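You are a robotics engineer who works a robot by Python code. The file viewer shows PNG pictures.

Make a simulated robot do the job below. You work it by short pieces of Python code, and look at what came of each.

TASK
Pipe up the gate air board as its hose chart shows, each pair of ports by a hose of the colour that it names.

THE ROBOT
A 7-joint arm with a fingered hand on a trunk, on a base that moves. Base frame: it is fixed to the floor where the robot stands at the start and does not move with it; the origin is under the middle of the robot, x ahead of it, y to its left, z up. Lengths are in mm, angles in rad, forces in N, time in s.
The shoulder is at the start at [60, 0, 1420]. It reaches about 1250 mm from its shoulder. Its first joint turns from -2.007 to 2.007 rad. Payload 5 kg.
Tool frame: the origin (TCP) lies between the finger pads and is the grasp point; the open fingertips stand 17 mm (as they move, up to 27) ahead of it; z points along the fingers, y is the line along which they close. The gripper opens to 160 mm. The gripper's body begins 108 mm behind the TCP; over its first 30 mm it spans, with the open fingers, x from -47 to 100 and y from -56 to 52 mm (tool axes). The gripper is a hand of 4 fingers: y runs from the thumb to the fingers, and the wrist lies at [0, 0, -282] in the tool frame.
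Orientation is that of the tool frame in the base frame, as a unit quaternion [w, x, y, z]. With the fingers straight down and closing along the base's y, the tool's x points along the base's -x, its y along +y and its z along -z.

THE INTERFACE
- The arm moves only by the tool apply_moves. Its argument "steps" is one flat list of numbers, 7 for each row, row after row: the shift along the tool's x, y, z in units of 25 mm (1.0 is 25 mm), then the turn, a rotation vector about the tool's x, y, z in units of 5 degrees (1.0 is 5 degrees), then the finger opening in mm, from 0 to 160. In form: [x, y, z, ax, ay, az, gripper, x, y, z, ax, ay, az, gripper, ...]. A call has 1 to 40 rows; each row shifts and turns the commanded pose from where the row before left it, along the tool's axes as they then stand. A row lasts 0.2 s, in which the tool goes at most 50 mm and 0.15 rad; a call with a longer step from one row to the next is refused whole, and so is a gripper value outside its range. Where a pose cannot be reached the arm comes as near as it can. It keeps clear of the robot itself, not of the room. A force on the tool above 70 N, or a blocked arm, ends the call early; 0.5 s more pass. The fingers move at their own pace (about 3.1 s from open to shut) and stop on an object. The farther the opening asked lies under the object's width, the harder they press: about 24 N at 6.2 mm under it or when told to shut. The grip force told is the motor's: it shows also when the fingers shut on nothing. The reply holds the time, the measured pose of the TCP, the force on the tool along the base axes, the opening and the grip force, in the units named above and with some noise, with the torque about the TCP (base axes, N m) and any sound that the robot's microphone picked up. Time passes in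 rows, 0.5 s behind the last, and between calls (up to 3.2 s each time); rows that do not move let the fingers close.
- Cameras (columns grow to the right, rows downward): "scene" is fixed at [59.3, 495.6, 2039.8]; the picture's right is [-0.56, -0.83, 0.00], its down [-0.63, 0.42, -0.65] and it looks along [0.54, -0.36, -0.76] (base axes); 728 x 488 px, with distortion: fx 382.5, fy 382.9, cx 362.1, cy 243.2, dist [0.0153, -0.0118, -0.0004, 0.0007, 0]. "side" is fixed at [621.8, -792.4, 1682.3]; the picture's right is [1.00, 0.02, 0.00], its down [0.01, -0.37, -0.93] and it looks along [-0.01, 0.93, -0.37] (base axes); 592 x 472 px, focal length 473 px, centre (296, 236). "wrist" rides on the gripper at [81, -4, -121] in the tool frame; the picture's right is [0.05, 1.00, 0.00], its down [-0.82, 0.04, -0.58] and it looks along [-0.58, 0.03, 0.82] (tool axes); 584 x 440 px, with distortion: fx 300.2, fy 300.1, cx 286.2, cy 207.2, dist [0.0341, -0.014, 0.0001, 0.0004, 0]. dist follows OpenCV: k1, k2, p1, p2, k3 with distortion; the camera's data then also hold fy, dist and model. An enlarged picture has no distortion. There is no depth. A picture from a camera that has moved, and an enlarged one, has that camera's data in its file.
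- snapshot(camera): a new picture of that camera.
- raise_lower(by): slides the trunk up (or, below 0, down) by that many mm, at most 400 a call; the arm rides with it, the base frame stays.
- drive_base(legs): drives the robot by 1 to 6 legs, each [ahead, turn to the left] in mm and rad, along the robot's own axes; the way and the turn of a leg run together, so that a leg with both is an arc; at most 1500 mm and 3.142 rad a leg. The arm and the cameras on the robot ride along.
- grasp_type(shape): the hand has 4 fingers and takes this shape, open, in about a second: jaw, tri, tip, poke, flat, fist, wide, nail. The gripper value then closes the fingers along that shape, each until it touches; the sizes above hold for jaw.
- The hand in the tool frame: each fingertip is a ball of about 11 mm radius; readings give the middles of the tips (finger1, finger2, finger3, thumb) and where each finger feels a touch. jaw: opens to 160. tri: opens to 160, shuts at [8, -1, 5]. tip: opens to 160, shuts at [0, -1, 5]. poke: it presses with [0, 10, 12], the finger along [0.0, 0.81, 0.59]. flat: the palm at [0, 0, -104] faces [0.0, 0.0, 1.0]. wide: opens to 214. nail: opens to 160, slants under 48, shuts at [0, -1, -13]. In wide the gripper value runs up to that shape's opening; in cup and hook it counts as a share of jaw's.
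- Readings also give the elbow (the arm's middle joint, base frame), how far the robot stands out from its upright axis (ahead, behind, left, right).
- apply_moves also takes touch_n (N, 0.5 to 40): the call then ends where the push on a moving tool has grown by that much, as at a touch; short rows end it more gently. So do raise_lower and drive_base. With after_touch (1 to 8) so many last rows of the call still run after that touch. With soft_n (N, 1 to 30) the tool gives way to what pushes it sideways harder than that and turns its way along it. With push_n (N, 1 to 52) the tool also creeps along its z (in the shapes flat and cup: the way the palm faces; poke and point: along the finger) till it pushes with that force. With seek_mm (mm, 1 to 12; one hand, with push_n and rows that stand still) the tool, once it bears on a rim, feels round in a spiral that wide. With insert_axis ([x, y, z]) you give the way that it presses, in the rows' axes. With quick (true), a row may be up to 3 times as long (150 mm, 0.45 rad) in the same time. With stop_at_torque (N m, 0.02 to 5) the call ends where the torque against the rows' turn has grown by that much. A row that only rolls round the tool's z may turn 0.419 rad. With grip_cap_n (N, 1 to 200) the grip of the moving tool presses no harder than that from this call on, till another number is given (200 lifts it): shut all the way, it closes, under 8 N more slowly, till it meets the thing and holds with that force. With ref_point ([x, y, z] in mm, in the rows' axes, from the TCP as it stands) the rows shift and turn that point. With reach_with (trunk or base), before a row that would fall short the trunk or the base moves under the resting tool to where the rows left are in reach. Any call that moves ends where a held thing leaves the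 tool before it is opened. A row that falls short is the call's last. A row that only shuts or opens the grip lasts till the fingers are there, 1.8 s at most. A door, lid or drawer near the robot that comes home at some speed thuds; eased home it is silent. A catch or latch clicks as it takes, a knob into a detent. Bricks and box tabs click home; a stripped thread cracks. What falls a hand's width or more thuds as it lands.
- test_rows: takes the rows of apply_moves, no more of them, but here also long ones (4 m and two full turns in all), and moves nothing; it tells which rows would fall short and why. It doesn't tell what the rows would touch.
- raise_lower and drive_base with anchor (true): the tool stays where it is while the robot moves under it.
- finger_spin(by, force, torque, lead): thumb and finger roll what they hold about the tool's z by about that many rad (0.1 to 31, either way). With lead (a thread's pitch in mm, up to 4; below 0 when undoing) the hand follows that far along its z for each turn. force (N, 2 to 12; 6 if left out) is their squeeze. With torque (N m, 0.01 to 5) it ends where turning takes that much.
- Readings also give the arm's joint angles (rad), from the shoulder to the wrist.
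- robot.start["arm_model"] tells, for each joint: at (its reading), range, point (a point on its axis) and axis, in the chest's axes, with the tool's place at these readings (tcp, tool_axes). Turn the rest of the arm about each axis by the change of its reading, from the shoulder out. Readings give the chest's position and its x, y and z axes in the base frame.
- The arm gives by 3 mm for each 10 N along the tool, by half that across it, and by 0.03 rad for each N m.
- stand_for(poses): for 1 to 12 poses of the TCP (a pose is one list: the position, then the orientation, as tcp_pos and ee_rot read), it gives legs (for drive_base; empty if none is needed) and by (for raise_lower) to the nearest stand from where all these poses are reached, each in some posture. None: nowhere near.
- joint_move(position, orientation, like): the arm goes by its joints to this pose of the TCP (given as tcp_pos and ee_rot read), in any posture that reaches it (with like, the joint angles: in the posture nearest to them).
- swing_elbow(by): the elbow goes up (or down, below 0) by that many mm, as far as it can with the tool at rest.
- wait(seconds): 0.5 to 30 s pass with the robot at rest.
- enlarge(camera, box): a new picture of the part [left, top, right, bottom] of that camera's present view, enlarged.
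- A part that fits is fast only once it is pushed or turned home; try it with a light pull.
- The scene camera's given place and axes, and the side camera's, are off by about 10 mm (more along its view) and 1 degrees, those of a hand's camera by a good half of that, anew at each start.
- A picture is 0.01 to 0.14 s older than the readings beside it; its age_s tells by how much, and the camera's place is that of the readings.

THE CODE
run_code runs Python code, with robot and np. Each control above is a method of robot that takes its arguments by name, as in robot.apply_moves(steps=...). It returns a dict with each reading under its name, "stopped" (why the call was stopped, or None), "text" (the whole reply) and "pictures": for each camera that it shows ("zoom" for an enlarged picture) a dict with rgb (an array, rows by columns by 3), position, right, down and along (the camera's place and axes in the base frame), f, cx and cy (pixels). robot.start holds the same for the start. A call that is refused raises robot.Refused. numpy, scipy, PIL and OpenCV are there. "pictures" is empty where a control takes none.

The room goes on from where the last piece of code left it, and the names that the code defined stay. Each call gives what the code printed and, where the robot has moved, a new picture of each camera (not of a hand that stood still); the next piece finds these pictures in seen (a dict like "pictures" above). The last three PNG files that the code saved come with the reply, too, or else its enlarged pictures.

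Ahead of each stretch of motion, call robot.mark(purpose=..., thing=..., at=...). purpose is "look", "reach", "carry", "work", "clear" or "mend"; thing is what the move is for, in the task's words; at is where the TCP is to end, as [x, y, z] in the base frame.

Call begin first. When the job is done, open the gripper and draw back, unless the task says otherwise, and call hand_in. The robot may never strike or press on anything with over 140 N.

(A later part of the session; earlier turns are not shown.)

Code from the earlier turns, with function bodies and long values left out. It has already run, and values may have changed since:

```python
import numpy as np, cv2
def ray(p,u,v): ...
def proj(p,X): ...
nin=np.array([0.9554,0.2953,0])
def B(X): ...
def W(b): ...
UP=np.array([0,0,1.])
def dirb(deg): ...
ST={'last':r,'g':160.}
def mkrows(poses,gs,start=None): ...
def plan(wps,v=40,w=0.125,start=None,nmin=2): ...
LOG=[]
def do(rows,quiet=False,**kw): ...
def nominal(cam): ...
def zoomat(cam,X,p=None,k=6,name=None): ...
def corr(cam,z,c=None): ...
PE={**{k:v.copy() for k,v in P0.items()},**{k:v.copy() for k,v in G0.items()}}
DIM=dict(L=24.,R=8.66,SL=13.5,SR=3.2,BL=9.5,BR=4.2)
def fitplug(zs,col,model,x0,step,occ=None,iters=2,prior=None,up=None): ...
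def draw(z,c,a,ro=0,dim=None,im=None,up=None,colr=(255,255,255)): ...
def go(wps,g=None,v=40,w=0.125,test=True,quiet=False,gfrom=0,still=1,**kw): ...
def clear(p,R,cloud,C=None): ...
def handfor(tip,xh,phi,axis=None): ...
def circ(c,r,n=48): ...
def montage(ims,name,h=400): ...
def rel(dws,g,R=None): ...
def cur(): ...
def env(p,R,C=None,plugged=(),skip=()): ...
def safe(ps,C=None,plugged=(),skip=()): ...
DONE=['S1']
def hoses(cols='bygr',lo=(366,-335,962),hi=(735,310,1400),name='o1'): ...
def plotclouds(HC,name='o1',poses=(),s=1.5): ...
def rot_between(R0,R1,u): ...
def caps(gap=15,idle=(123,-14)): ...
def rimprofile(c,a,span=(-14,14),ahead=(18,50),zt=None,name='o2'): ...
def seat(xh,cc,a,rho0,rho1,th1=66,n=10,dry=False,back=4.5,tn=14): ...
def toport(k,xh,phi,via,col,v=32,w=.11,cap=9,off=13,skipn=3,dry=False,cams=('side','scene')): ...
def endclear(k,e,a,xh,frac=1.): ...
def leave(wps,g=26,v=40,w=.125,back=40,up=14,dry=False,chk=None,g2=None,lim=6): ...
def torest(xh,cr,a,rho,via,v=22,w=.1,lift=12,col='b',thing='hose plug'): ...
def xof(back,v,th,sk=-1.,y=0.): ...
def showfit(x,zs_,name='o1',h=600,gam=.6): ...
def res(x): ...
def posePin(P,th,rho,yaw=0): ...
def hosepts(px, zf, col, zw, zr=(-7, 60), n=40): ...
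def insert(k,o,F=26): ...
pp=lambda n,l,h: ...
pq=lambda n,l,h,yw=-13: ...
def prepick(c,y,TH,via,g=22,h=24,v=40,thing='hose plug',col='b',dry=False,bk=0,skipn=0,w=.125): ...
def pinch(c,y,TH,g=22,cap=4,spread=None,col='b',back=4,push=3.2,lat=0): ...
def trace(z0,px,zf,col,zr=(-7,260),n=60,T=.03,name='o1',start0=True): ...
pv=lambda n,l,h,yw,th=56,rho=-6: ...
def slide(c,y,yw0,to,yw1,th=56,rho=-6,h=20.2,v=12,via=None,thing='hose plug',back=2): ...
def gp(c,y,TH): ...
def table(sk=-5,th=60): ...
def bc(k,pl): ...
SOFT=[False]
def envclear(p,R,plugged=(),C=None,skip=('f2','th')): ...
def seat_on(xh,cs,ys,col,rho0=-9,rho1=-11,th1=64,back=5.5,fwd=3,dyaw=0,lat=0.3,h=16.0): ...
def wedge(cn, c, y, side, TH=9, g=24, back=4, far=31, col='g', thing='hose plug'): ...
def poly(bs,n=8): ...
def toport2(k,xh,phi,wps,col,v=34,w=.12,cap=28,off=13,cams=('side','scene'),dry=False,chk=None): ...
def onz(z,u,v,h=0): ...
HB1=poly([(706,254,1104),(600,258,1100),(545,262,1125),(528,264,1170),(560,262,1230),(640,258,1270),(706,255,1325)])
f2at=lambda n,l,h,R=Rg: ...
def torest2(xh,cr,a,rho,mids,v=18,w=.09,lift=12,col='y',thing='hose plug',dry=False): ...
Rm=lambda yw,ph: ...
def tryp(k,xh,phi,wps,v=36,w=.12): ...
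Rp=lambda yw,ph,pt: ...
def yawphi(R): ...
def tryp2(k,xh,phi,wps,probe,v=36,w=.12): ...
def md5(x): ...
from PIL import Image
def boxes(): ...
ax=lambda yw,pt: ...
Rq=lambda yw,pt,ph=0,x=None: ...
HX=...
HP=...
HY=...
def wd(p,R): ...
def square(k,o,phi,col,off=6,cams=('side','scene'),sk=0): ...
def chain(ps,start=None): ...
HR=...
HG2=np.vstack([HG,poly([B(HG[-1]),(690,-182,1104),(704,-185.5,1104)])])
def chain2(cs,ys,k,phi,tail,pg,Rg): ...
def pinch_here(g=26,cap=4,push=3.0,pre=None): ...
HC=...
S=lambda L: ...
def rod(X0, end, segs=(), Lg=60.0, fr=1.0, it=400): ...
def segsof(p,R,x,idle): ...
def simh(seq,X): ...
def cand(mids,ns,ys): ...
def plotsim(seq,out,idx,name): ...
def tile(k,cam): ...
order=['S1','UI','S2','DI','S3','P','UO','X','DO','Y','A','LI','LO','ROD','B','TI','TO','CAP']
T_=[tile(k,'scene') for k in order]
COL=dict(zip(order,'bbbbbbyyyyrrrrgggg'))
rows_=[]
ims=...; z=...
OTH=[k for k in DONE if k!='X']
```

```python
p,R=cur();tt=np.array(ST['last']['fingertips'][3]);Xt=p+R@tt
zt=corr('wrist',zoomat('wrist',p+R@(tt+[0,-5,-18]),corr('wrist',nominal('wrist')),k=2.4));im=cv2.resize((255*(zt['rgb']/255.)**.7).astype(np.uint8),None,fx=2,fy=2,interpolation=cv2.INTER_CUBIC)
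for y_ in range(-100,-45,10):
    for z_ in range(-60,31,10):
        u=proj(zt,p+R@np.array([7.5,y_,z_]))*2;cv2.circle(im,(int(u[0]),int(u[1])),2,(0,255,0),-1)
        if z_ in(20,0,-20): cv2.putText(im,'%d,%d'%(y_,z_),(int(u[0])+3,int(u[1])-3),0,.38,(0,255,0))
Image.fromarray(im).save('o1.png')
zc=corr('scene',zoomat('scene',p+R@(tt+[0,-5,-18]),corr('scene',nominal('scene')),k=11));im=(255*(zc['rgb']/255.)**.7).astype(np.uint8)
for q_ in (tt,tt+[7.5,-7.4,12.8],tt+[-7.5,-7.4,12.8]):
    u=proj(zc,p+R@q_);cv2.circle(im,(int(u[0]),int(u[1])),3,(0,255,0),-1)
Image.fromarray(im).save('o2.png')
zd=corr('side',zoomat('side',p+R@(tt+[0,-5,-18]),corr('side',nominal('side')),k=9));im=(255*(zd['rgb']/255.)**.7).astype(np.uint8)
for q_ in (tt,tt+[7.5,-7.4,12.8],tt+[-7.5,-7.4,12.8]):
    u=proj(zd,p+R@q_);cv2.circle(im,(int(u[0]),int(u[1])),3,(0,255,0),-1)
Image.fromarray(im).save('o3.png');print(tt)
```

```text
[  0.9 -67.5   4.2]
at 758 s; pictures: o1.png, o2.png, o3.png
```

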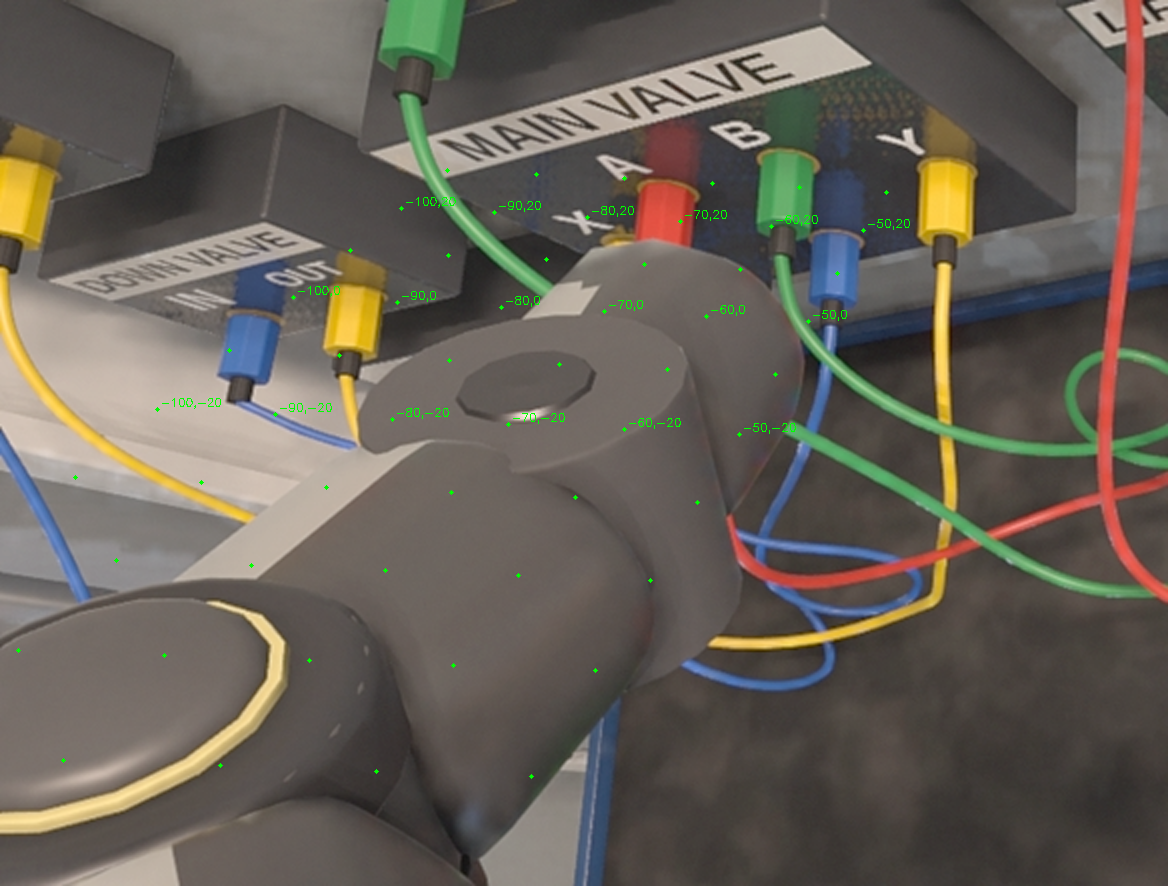

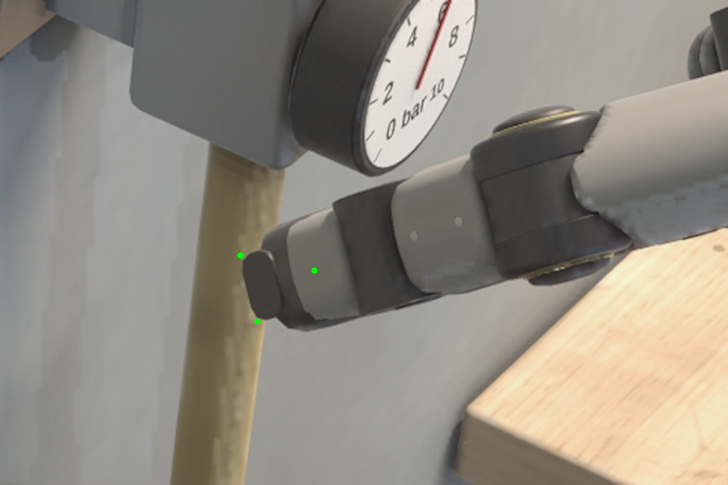

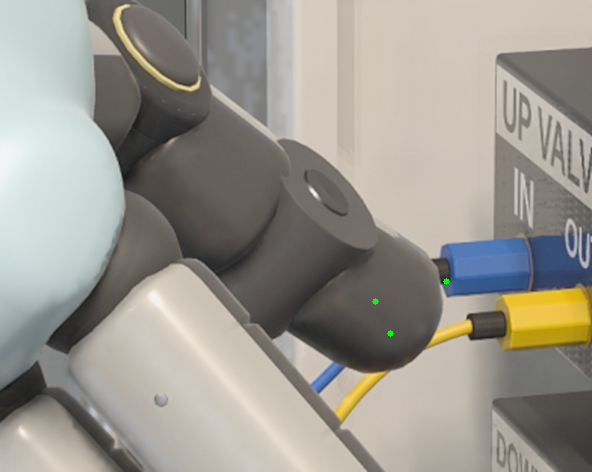

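```python
def ontool(z,u,v,x_):
    o_,d_=ray(z,u,v);o_=R.T@(o_-p);d_=R.T@d_;return o_+d_*(x_-o_[0])/d_[0]
dip=ontool(zt,527/2,386/2,14);mcp=ontool(zt,115/2,712/2,17);print(dip.round(0),mcp.round(0))
A_=lambda *x:np.array(x,float);tt=A_(0,-69,4.2)
CW=caps(gap=108);CW['th']=[(tt,A_(0,dip[1]-1,dip[2]),11.5),(A_(0,dip[1]-1,dip[2]),A_(0,mcp[1]-1,mcp[2]),13),(A_(0,mcp[1]-1,mcp[2]),A_(0,-30,-108),17)]
CW['f2']=[(A_(0,66,7),A_(0,70,-20),11),(A_(0,70,-20),A_(0,62,-58),13),(A_(0,62,-58),A_(0,36,-105),15)]
def thpose(b,yaw=5,pt=22):
    z_=dirb(yaw)*np.cos(np.radians(pt))-UP*np.sin(np.radians(pt));y_=dirb(yaw)*np.sin(np.radians(pt))+UP*np.cos(np.radians(pt));R_=np.stack([np.cross(y_,z_),y_,z_],1);return W(b)-R_@tt,R_
HALL=np.vstack([HX[:-10],HY,HB1,HG2,HP,HR,HC]);OTH=[k for k in DONE if k!='X']
for yaw,pt in ((0,20),(8,20),(8,26),(14,26)):
    q_=thpose([708,72,1222],yaw,pt);print(yaw,pt,B(q_[1][:,0]).round(2),env(*q_,CW,OTH,skip=()),clear(*q_,HALL,CW))
q1=thpose([688,71,1229],8,24);CH=np.array(ST['last']['chest position'])
wps=[(W([585,-110,1450]),rot_between(R,q1[1],.45)),(q1[0]+W([-62,-8,62]),rot_between(R,q1[1],.95)),q1]
ps=plan(wps,44,.13);print(len(ps),[x[0] for x in safe(ps,CW,DONE)],[min(clear(a_,b_,HALL,CW).values()) for a_,b_ in ps],[round(wd(*x)) for x in ps])
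print(robot.test_rows(steps=mkrows(ps+[(q1[0]+nin*24,q1[1])],[110]*(len(ps)+1)))['text'][:300])
```

```text
[ 14. -65. -23.] [ 17. -70. -64.]
0 20 [ 0.  1. -0.] {'f2': (26.4, 'plate'), 'th': (19.2, 'main'), 'f1': (25.2, 'plate'), 'f3': (21.3, 'cap'), 'cam': (55.3, 'UO'), 'palm': (48.3, 'CAP')} {'f2': 67.2, 'th': 15.4, 'f1': 94.2, 'f3': 47.3, 'cam': 68.5, 'palm': 64.3}
8 20 [-0.14  0.99  0.  ] {'f2': (26.9, 'plate'), 'th': (19.2, 'main'), 'f1': (29.5, 'plate'), 'f3': (21.1, 'plate'), 'cam': (72.6, 'UO'), 'palm': (36.0, 'CAP')} {'f2': 65.0, 'th': 16.8, 'f1': 97.5, 'f3': 43.3, 'cam': 82.0, 'palm': 50.3}
8 26 [-0.14  0.99  0.  ] {'f2': (14.1, 'plate'), 'th': (19.2, 'main'), 'f1': (10.2, 'plate'), 'f3': (1.8, 'plate'), 'cam': (66.6, 'UO'), 'palm': (29.3, 'CAP')} {'f2': 65.2, 'th': 18.8, 'f1': 95.3, 'f3': 41.8, 'cam': 79.1, 'palm': 44.6}
14 26 [-0.24  0.97 -0.  ] {'f2': (15.3, 'plate'), 'th': (19.2, 'main'), 'f1': (14.5, 'plate'), 'f3': (-0.0, 'plate'), 'cam': (78.7, 'UO'), 'palm': (20.0, 'CAP')} {'f2': 62.8, 'th': 19.5, 'f1': 93.9, 'f3': 38.6, 'cam': 91.0, 'palm': 35.2}
19 [120.6, 118.2, 121.5, 132.7, 136.6, 134.5, 136.9, 128.6, 114.1, 98.8, 84.4, 72.8, 66.1, 65.5, 68.9, 68.1, 48.4, 21.6, 12.0] [244.6, 229.6, 210.7, 193.2, 177.3, 162.2, 147.7, 134.8, 122.0, 108.8, 96.8, 87.7, 82.9, 83.0, 84.1, 61.6, 35.4, 18.5, 14.2] [412, 396, 376, 359, 343, 330, 320, 313, 310, 309, 312, 318, 328, 340, 355, 371, 410, 440, 450]
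would fall short: row 5, 6, 7, 8, 9, 10, 12 (row 5: joint 4 at its end (1 is at the shoulder); short by 22.0 mm and 0.122 rad; another posture of the arm reaches the last pose; with reach_with the robot looks for a place from which the rows are in reach)
fingertips at the last pose, as now bent (bas
at 758 s; pictures: scene, wrist, side
```

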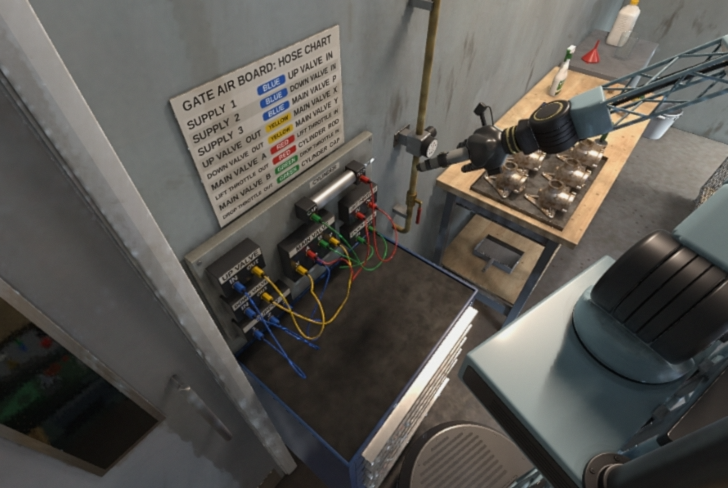

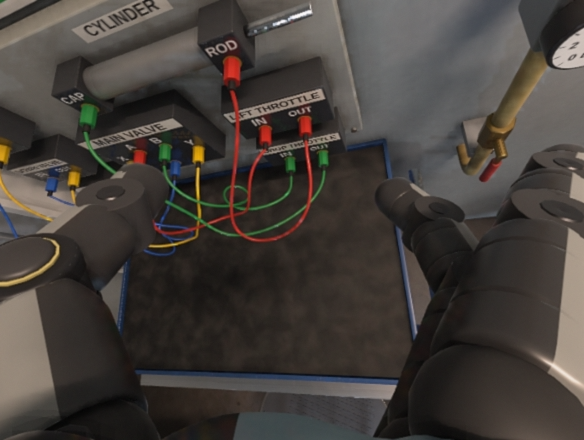

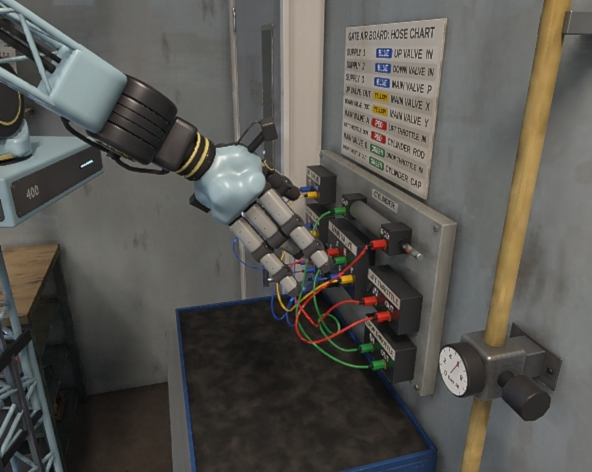

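```python
q1=thpose([690,72,1230],4,20)
for v1,v2 in (([640,-120,1440],[-38,-6,70]),([650,-130,1435],[-30,-8,75]),([645,-110,1425],[-32,-10,60])):
    wps=[(W(v1),rot_between(R,q1[1],.45)),(q1[0]+W(v2),rot_between(R,q1[1],.92)),q1]
    ps=plan(wps,44,.13);t=robot.test_rows(steps=mkrows(ps+[(q1[0]+nin*24,q1[1])],[110]*(len(ps)+1)))['text']
    print(len(ps),min(safe(ps[:-2],CW,DONE)),min(min(clear(a_,b_,HALL,CW).values()) for a_,b_ in ps[:-2]),min(round(wd(*x)) for x in ps),t[:100].replace('\n',' '))
    if t.startswith('every'): WX=wps
```

```text
18 (44.0, 'th/CAP') 43.7 353 would fall short: row 10 (row 10: joint 4 at its end (1 is at the shoulder); short by 20.0 mm and 0.
18 (35.6, 'th/CAP') 43.4 364 every row is in reach fingertips at the last pose, as now bent (base frame): [[697.0, 329.0, 1417.0]
18 (30.3, 'th/CAP') 42.3 360 every row is in reach fingertips at the last pose, as now bent (base frame): [[697.0, 329.0, 1417.0]
at 758 s; pictures: scene, wrist, side
```

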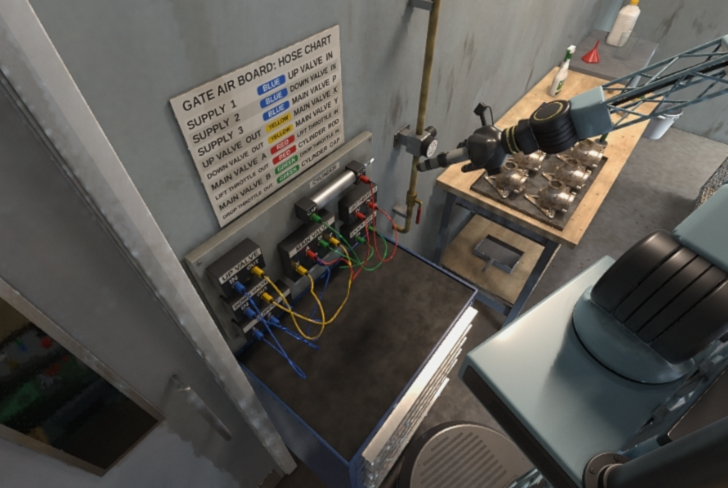

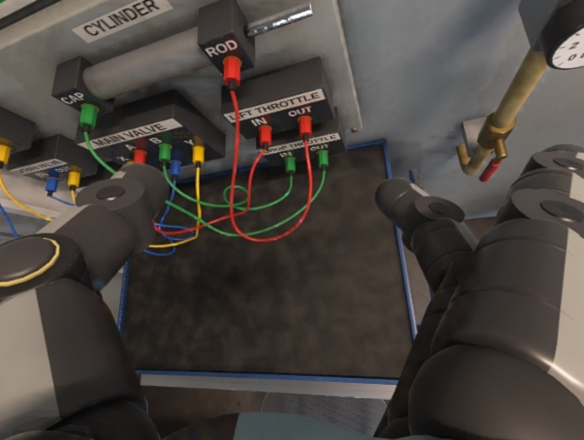

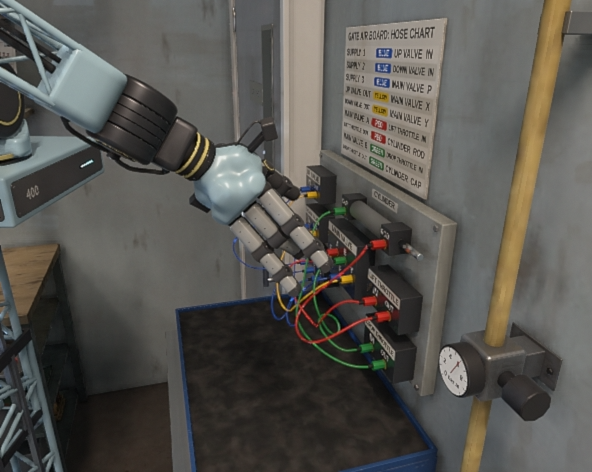

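```python
wps=[(W([650,-130,1435]),rot_between(R,q1[1],.45)),(q1[0]+W([-30,-8,75]),rot_between(R,q1[1],.92)),q1]
robot.mark(purpose='mend',thing='yellow plug in MAIN VALVE X stands 2 mm proud: reach to push it home',at=[float(x) for x in q1[0]])
r=go(wps,g=110,v=40,w=.125)
def lookX():
    p,R=cur();tt_=np.array(ST['last']['fingertips'][3]);print('thumb',B(p+R@tt_).round(1),tt_);ims=[]
    for cam,k in (('side',12),('wrist',3),('scene',11)):
        Xm=PE['X']+W([-30,0,8]);z=zoomat(cam,Xm,corr(cam,nominal(cam)),k=k)
        if z is None: continue
        z=corr(cam,z);im=(255*(z['rgb']/255.)**.7).astype(np.uint8)
        for c_,r_ in ((PE['X'],9.5),(PE['X']-nin*23.7,8.3),(PE['X']-nin*33.7,4.2)): cv2.polylines(im,[np.round((proj(z,circ(c_,r_))-.5)*16).astype(np.int32)],True,(255,255,255),1,cv2.LINE_AA,4)
        for q_ in (tt_,tt_+[7.5,-8,12],tt_+[-7.5,-8,12]):
            u=proj(z,p+R@q_);cv2.circle(im,(int(u[0]),int(u[1])),2,(0,255,0),-1)
        Image.fromarray(cv2.resize(im,None,fx=1.5,fy=1.5,interpolation=cv2.INTER_CUBIC)).save({'side':'o1','wrist':'o2','scene':'o3'}[cam]+'.png')
if r: lookX()
```

```text
stopped: None | B [ 712.1   71.8 1296.5]
{'time': 763.2, 'tcp_pos': [658.5, 280.4, 1296.5], 'ft_force': [0.8, 0.6, -0.9], 'wrist_torque': [0.01, 0.03, -0.02], 'width': 110.1, 'grasp_force': 0.0, 'fingertips': [[30.5, 122.1, -13.1], [-0.4, 64.7, 6.3], [-29.3, 124.4, -15.1], [0.3, -68.0, 3.8]], 'joint angles': [0.07, 1.115, 0.55, 2.346, 0.016, -1.435, -0.517], 'elbow': [523.6, -8.5, 1798.7]}
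["joints allow a turn about the tool's z of: [2.269, -4.363]", 'stops so far: 1, the hardest at 77 N']
err [ 2.5 -1.6  0.2] [ 0.21  0.07 -0.17]
thumb [ 692.2   71.  1230.6] [  0.3 -68.    3.8]
at 763 s; pictures: scene, wrist, side, o1.png, o2.png, o3.png
```

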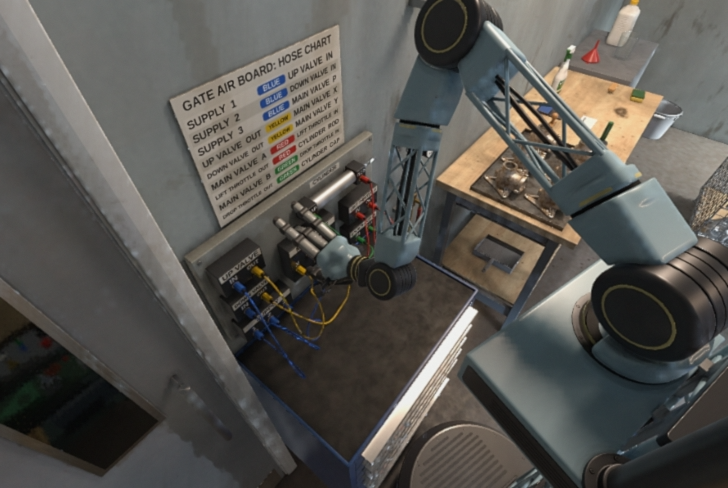

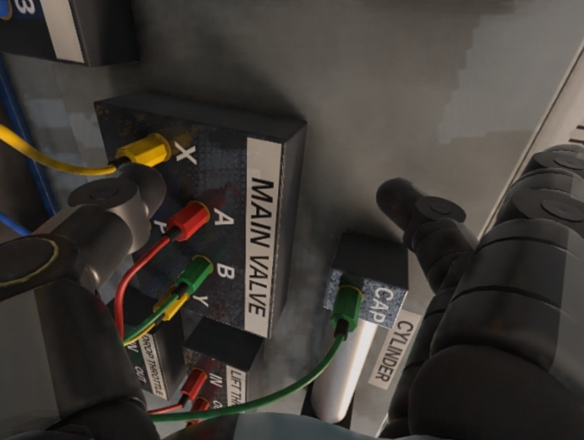

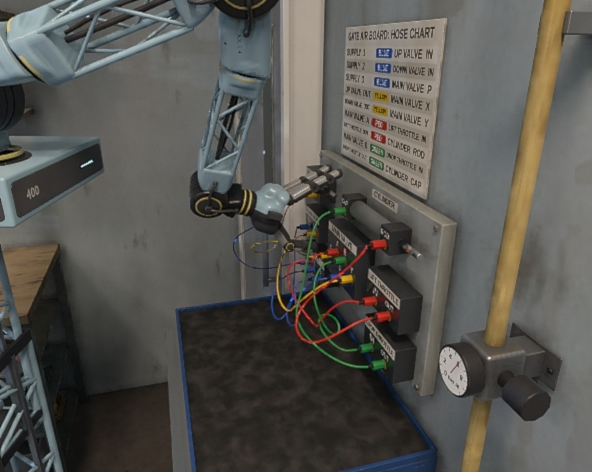

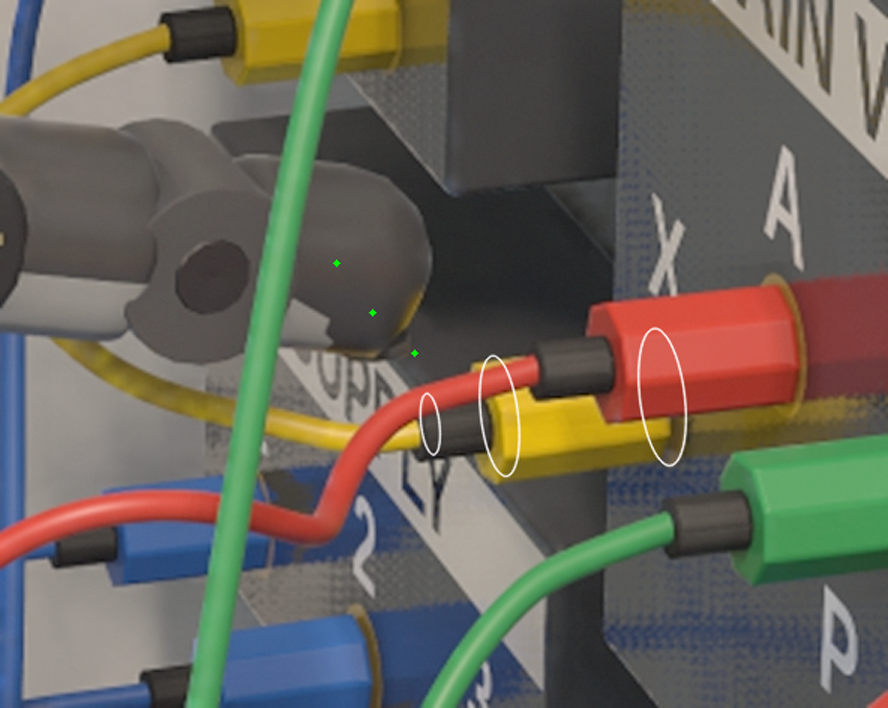

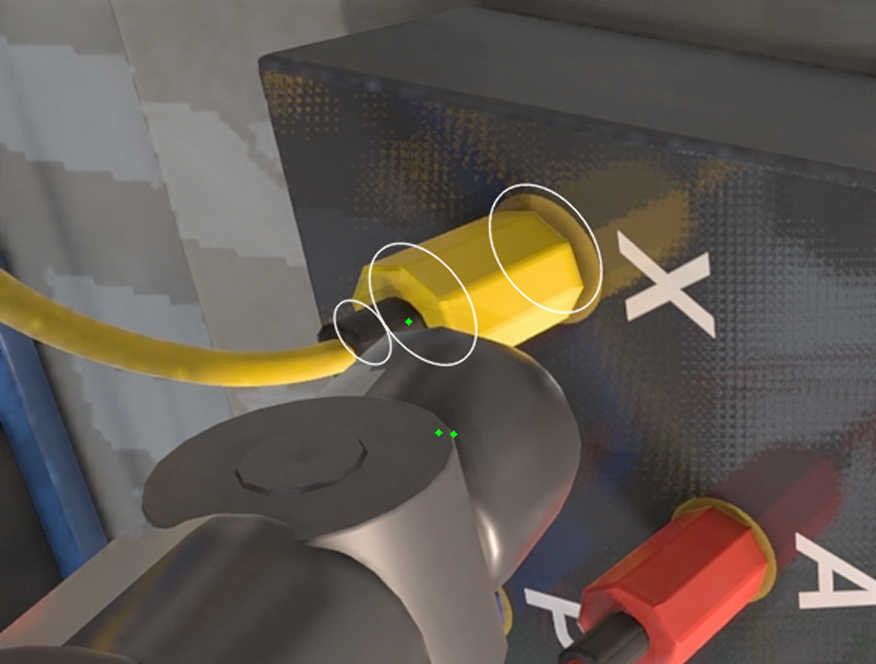

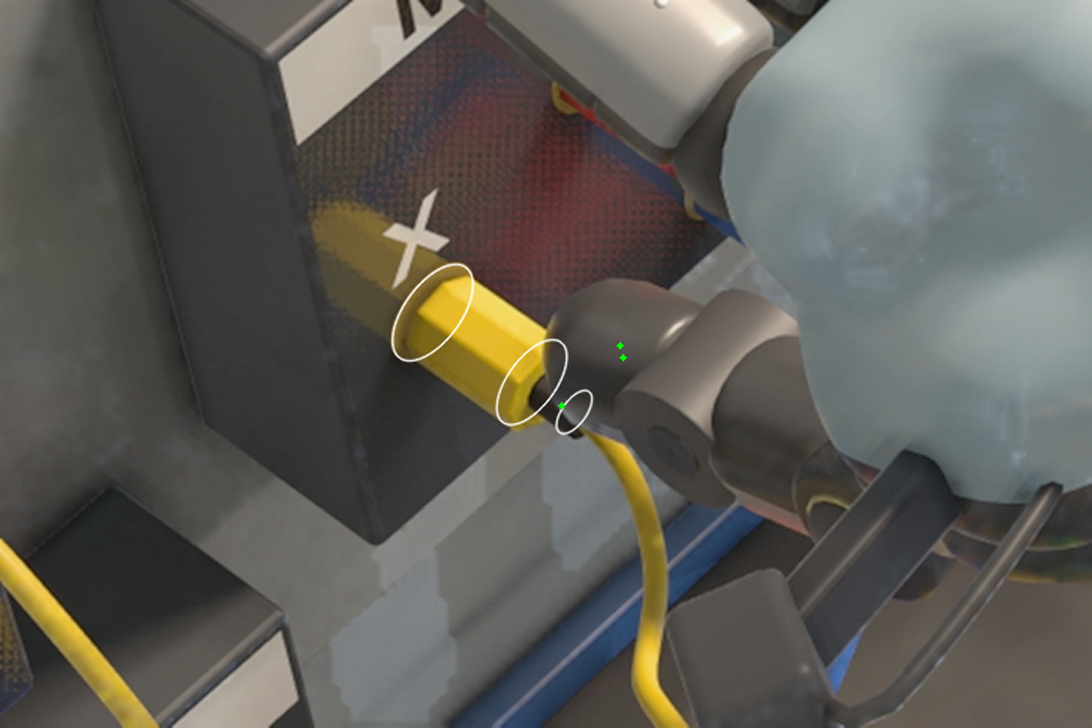

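```python
import inspect
print(cur())
print(nin)
```

```text
(array([ 658.2003608 ,  280.56556561, 1295.80867603]), array([[-0.36074367,  0.31911469,  0.8763731 ],
       [ 0.93266493,  0.12378937,  0.33883966],
       [-0.00035697,  0.93959672, -0.34228332]]))
[0.9547017  0.29756455 0.        ]
at 763 s; pictures: none, as the robot has not moved
```

```python
q2=thpose([699,72,1222],4,20)
robot.mark(purpose='mend',thing='yellow plug in MAIN VALVE X',at=[float(x) for x in q2[0]])
d=np.array([699,72,1222.3])-np.array([692.2,71,1230.6])
r=do(rel([d*.3,d*.3,d*.25,d*.15,[0,0,0]],110),touch_n=2.5)
lookX()
```

```text
stopped: None | B [ 718.8   75.7 1289.5]
{'time': 764.4, 'tcp_pos': [663.7, 286.2, 1289.5], 'ft_force': [0.1, -0.7, 0.2], 'wrist_torque': [-0.03, -0.02, 0.01], 'width': 110.1, 'grasp_force': 0.2, 'fingertips': [[30.5, 122.1, -13.1], [-0.4, 64.7, 6.3], [-29.3, 124.4, -15.1], [0.3, -68.0, 3.8]], 'joint angles': [0.063, 1.129, 0.545, 2.323, 0.012, -1.429, -0.517], 'elbow': [528.9, -8.3, 1790.2]}
["joints allow a turn about the tool's z of: [2.269, -4.363]", 'stops so far: 1, the hardest at 77 N']
thumb [ 698.2   73.  1223.4] [  0.3 -68.    3.8]
at 764 s; pictures: scene, wrist, side, o1.png, o2.png, o3.png
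```

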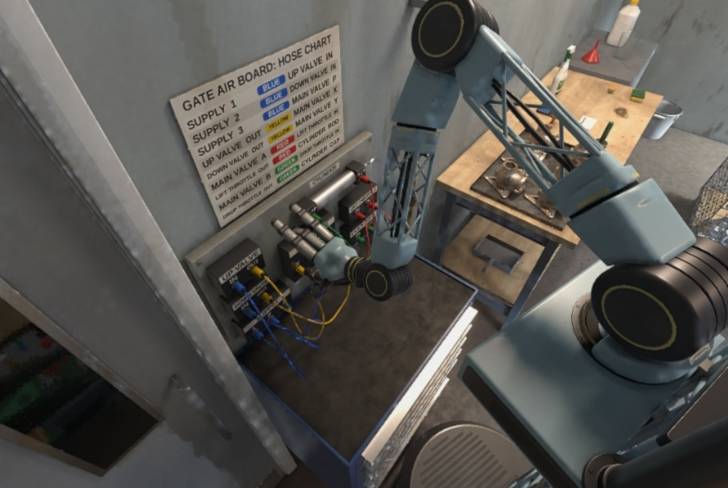

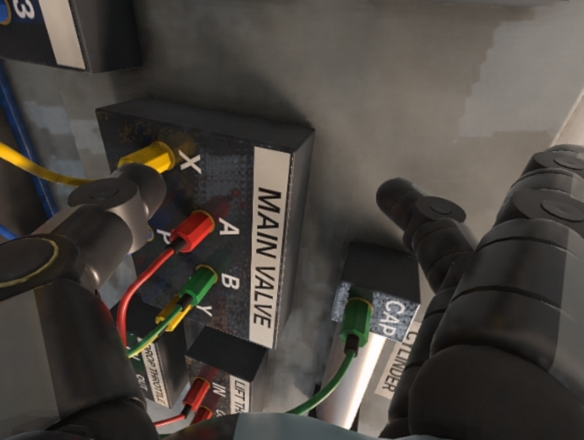

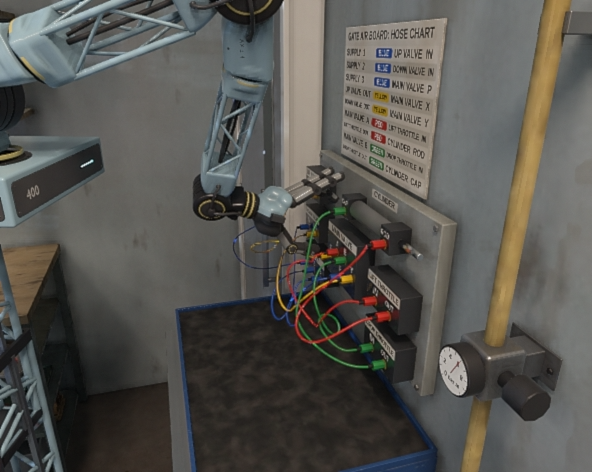

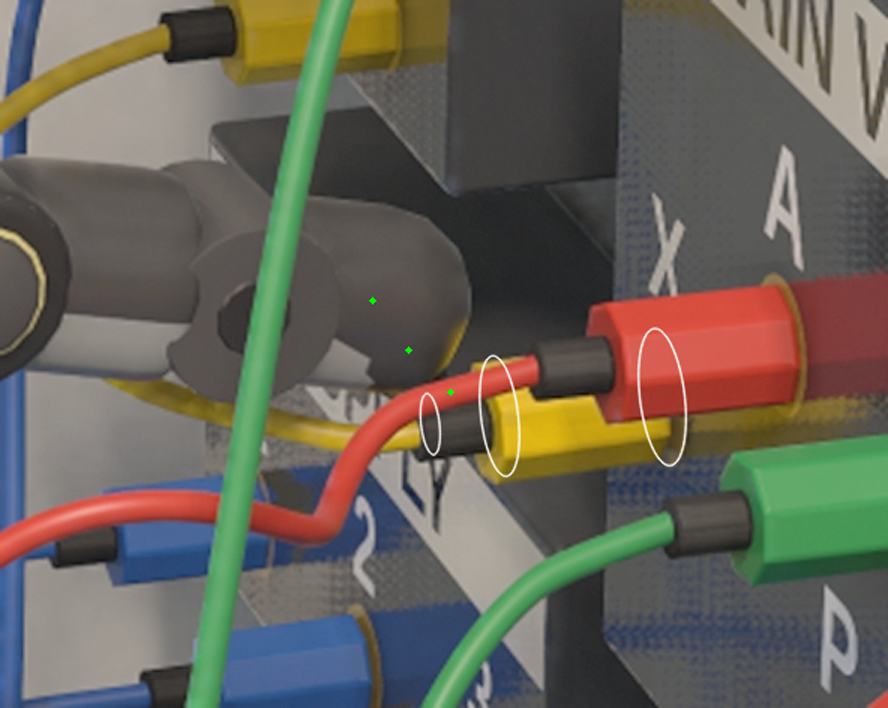

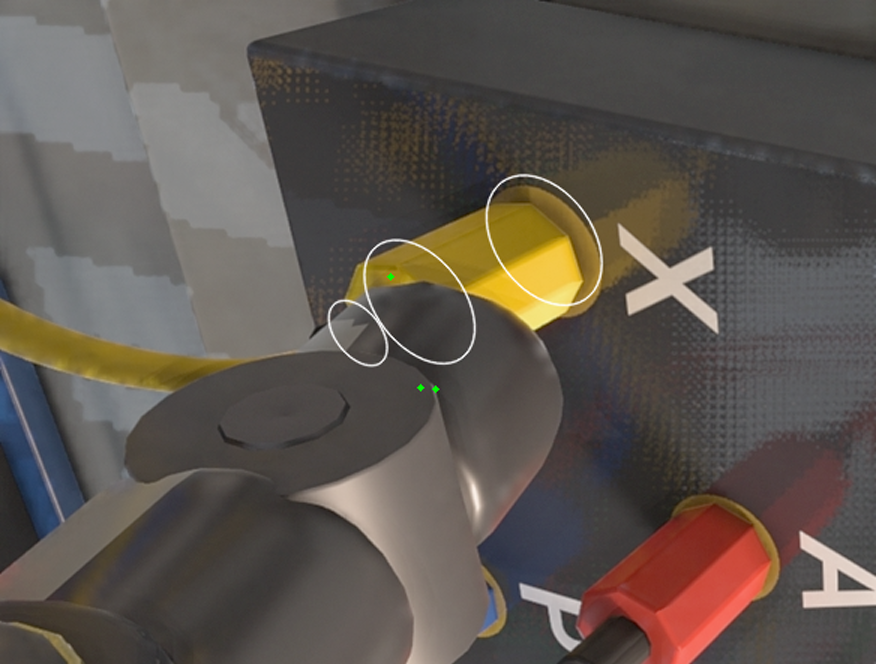

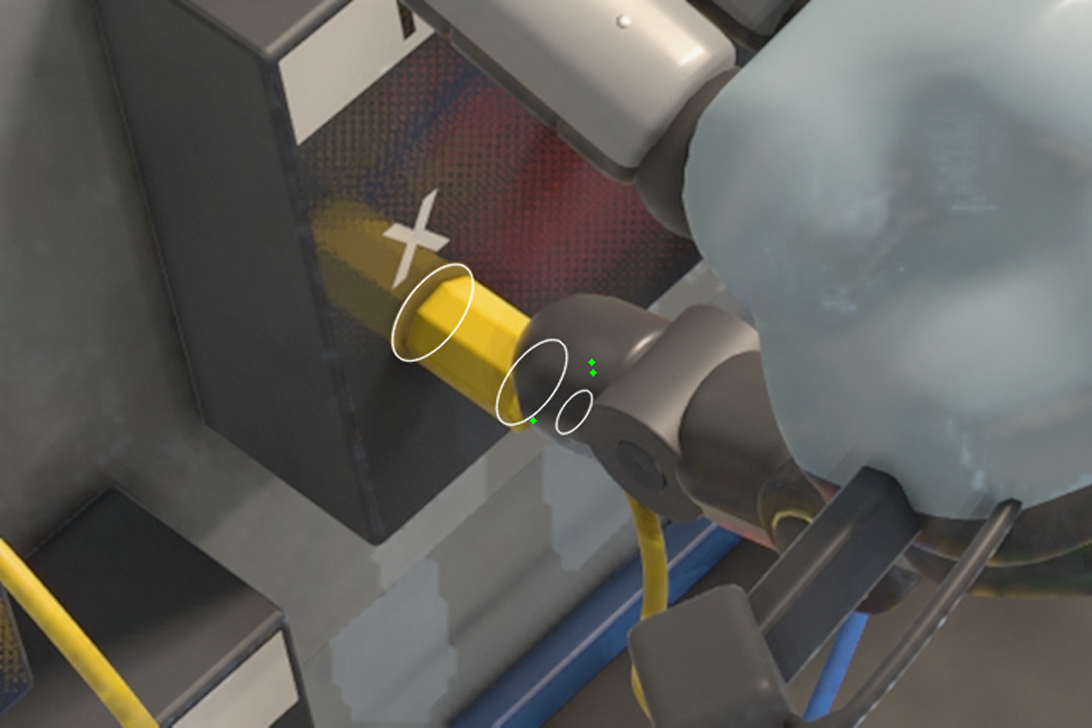

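```python
robot.mark(purpose='mend',thing='yellow plug in MAIN VALVE X',at=[float(x) for x in thpose([707,72,1221.3],4,20)[0]])
r=do(rel([[1.5,-.5,-1.2],[1.5,-.3,-.8]]+[[1.2,0,0]]*6,110),touch_n=2.5)
print(B(r['ft_force']).round(1), r.get('text')[-400:])
lookX()
```

```text
stopped: stopped in row 7: the force on the tool changed by as much as was asked; the commanded pose now lies on the row's line, as far along as the tool got | B [ 724.4   75.3 1286.1]
{'time': 766.4, 'tcp_pos': [669.2, 287.4, 1286.1], 'ft_force': [0.1, -0.3, 0.0], 'wrist_torque': [-0.02, 0.06, 0.01], 'width': 110.7, 'grasp_force': 0.0, 'fingertips': [[30.5, 122.1, -13.1], [-0.4, 64.7, 6.3], [-29.3, 124.4, -15.1], [0.3, -68.0, 3.8]], 'joint angles': [0.061, 1.129, 0.543, 2.309, 0.014, -1.412, -0.517], 'elbow': [527.9, -4.0, 1789.7]}
['touch: [-, -, -, [-6.6, -77.2, 16.2]]', "joints allow a turn about the tool's z of: [2.269, -4.363]", 'stops so far: 1, the hardest at 77 N', "stopped in row 7: the force on the tool changed by as much as was asked; the commanded pose now lies on the row's line, as far along as the tool got"]
[ 0.  -0.3  0. ]  (down, up): [-965.0, 25.0]
robot x, y, heading: [0.6, 3.3, -0.005]
stands out: [725.0, 310.0, 350.0, 350.0]
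chest position: [0.6, 0.1, 1609.9]
chest axes: [[1.0, 0.0, 0.0], [0.0, 1.0, -0.0001], [0.0, 0.0001, 1.0]]
stops so far: 1, the hardest at 77 N
stopped in row 7: the force on the tool changed by as much as was asked; the commanded pose now lies on the row's line, as far along as the tool got
thumb [ 705.6   74.3 1222.6] [  0.3 -68.    3.8]
at 766 s; pictures: scene, wrist, side, o1.png, o2.png, o3.png
```

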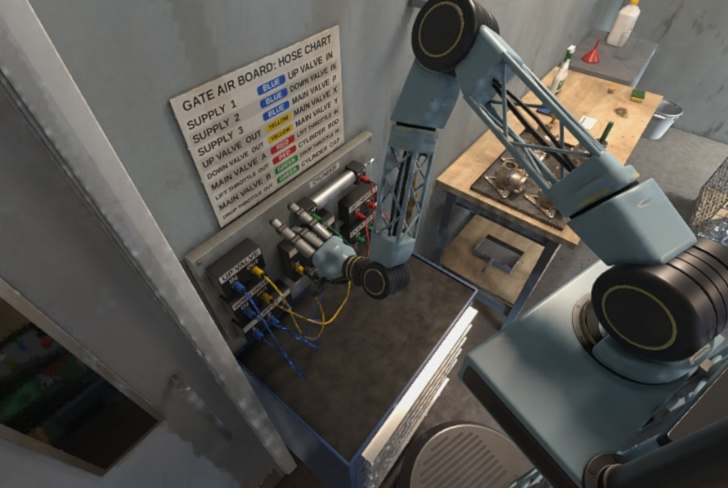

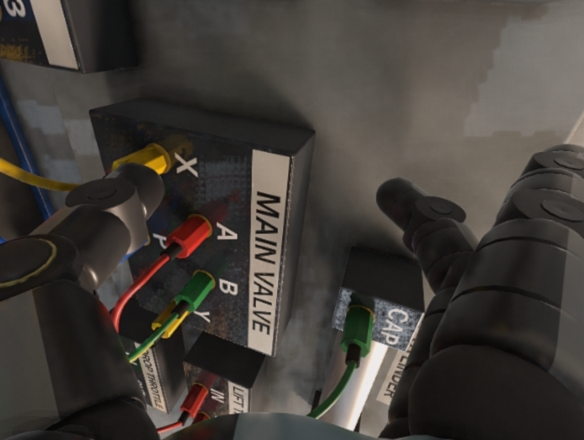

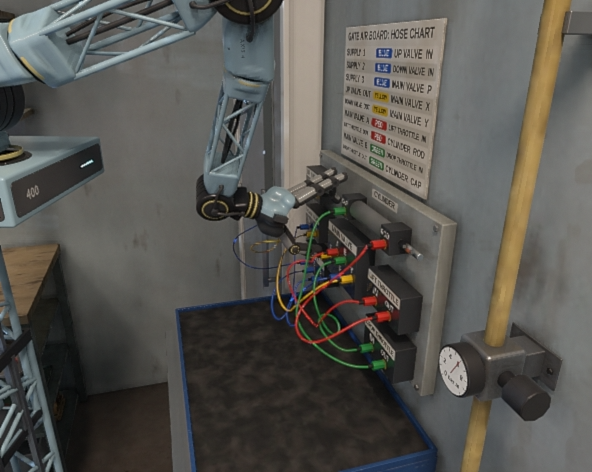

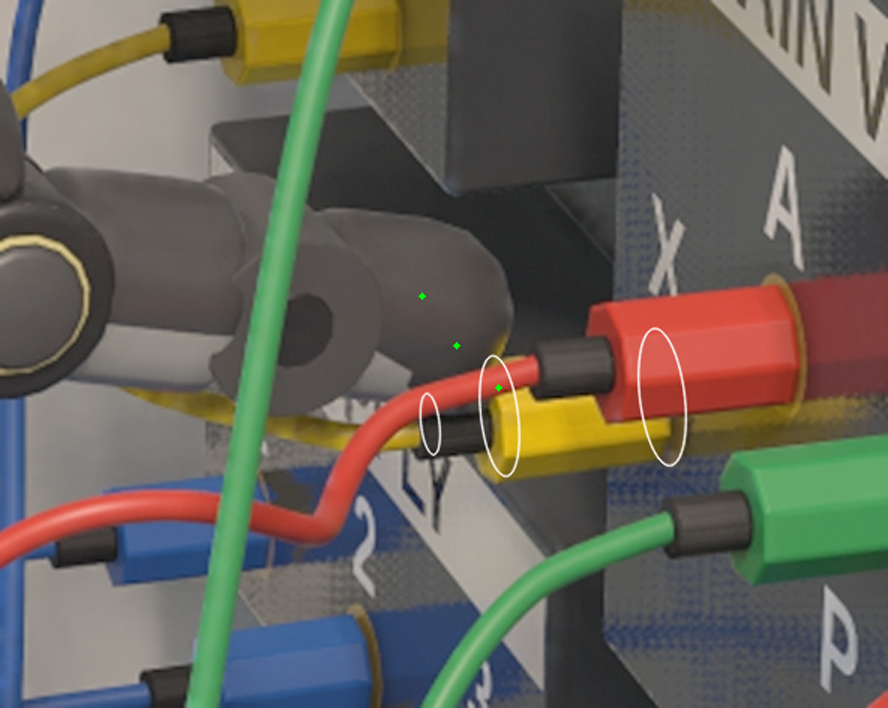

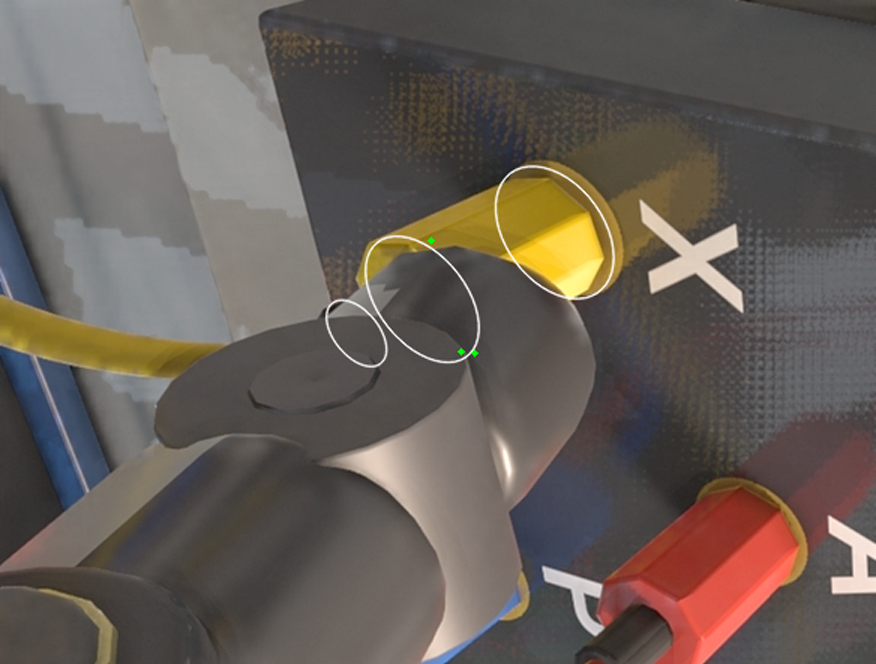

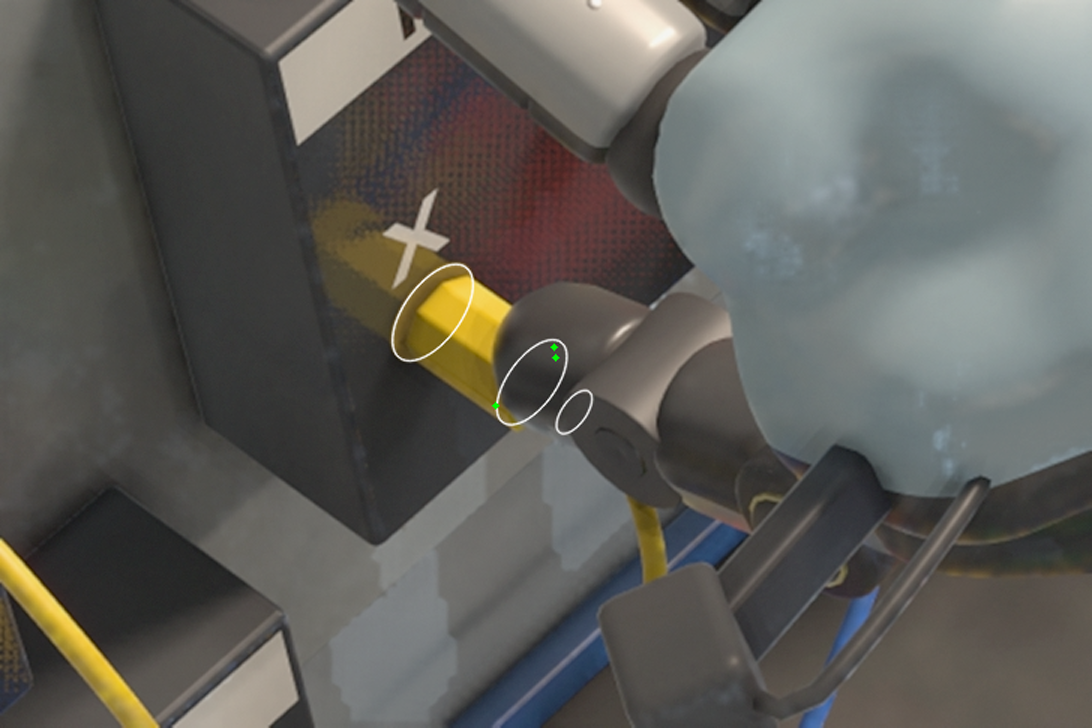

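```python
p,R=cur();print('contact',B(p+R@np.array([-6.6,-77.2,16.2])).round(1))
robot.mark(purpose='mend',thing='yellow plug in MAIN VALVE X',at=[float(x) for x in p+nin*3])
r=do([0,0,0,0,0,0,110.]*8,push_n=14,insert_axis=[float(x) for x in R.T@nin])
print(B(r['ft_force']).round(1)); print(r['text'])
lookX()
```

```text
contact [ 714.6   68.  1209.7]
stopped: None | B [ 729.8   75.1 1287.8]
{'time': 768.2, 'tcp_pos': [674.4, 288.9, 1287.8], 'ft_force': [-11.4, -3.4, 1.1], 'wrist_torque': [-0.31, 0.88, -0.1], 'width': 110.8, 'grasp_force': 0.1, 'fingertips': [[30.5, 122.1, -13.1], [-0.4, 64.7, 6.3], [-29.3, 124.4, -15.1], [0.3, -68.9, 4.2]], 'joint angles': [0.063, 1.114, 0.55, 2.299, 0.037, -1.365, -0.518], 'elbow': [522.9, -9.1, 1798.8]}
['mean force: [-8.0, -3.51, 1.47]', 'touch: [-, -, -, [-7.2, -77.8, 15.6]]', "joints allow a turn about the tool's z of: [2.269, -4.363]", 'stops so far: 1, the hardest at 77 N']
[-11.9   0.1   1.1]
time: 768.2
tcp_pos: [674.4, 288.9, 1287.8]
ee_rot: [0.318, 0.469, 0.681, 0.464]
ft_force: [-11.4, -3.4, 1.1]
mean force: [-8.0, -3.51, 1.47]
wrist_torque: [-0.31, 0.88, -0.1]
width: 110.8
grasp_force: 0.1
shape: tip
fingertips: [[30.5, 122.1, -13.1], [-0.4, 64.7, 6.3], [-29.3, 124.4, -15.1], [0.3, -68.9, 4.2]]
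touch: [-, -, -, [-7.2, -77.8, 15.6]]
joint angles: [0.063, 1.114, 0.55, 2.299, 0.037, -1.365, -0.518]
elbow: [522.9, -9.1, 1798.8]
joints allow a turn about the tool's z of: [2.269, -4.363]
trunk travel left (down, up): [-965.0, 25.0]
robot x, y, heading: [0.6, 3.3, -0.005]
stands out: [732.0, 310.0, 350.0, 350.0]
chest position: [-0.2, -0.7, 1609.6]
chest axes: [[1.0, 0.0001, 0.0009], [-0.0001, 1.0, 0.0002], [-0.0009, -0.0002, 1.0]]
stops so far: 1, the hardest at 77 N
thumb [ 708.    71.1 1223.9] [  0.3 -68.9   4.2]
at 768 s; pictures: scene, wrist, side, o1.png, o2.png, o3.png
```

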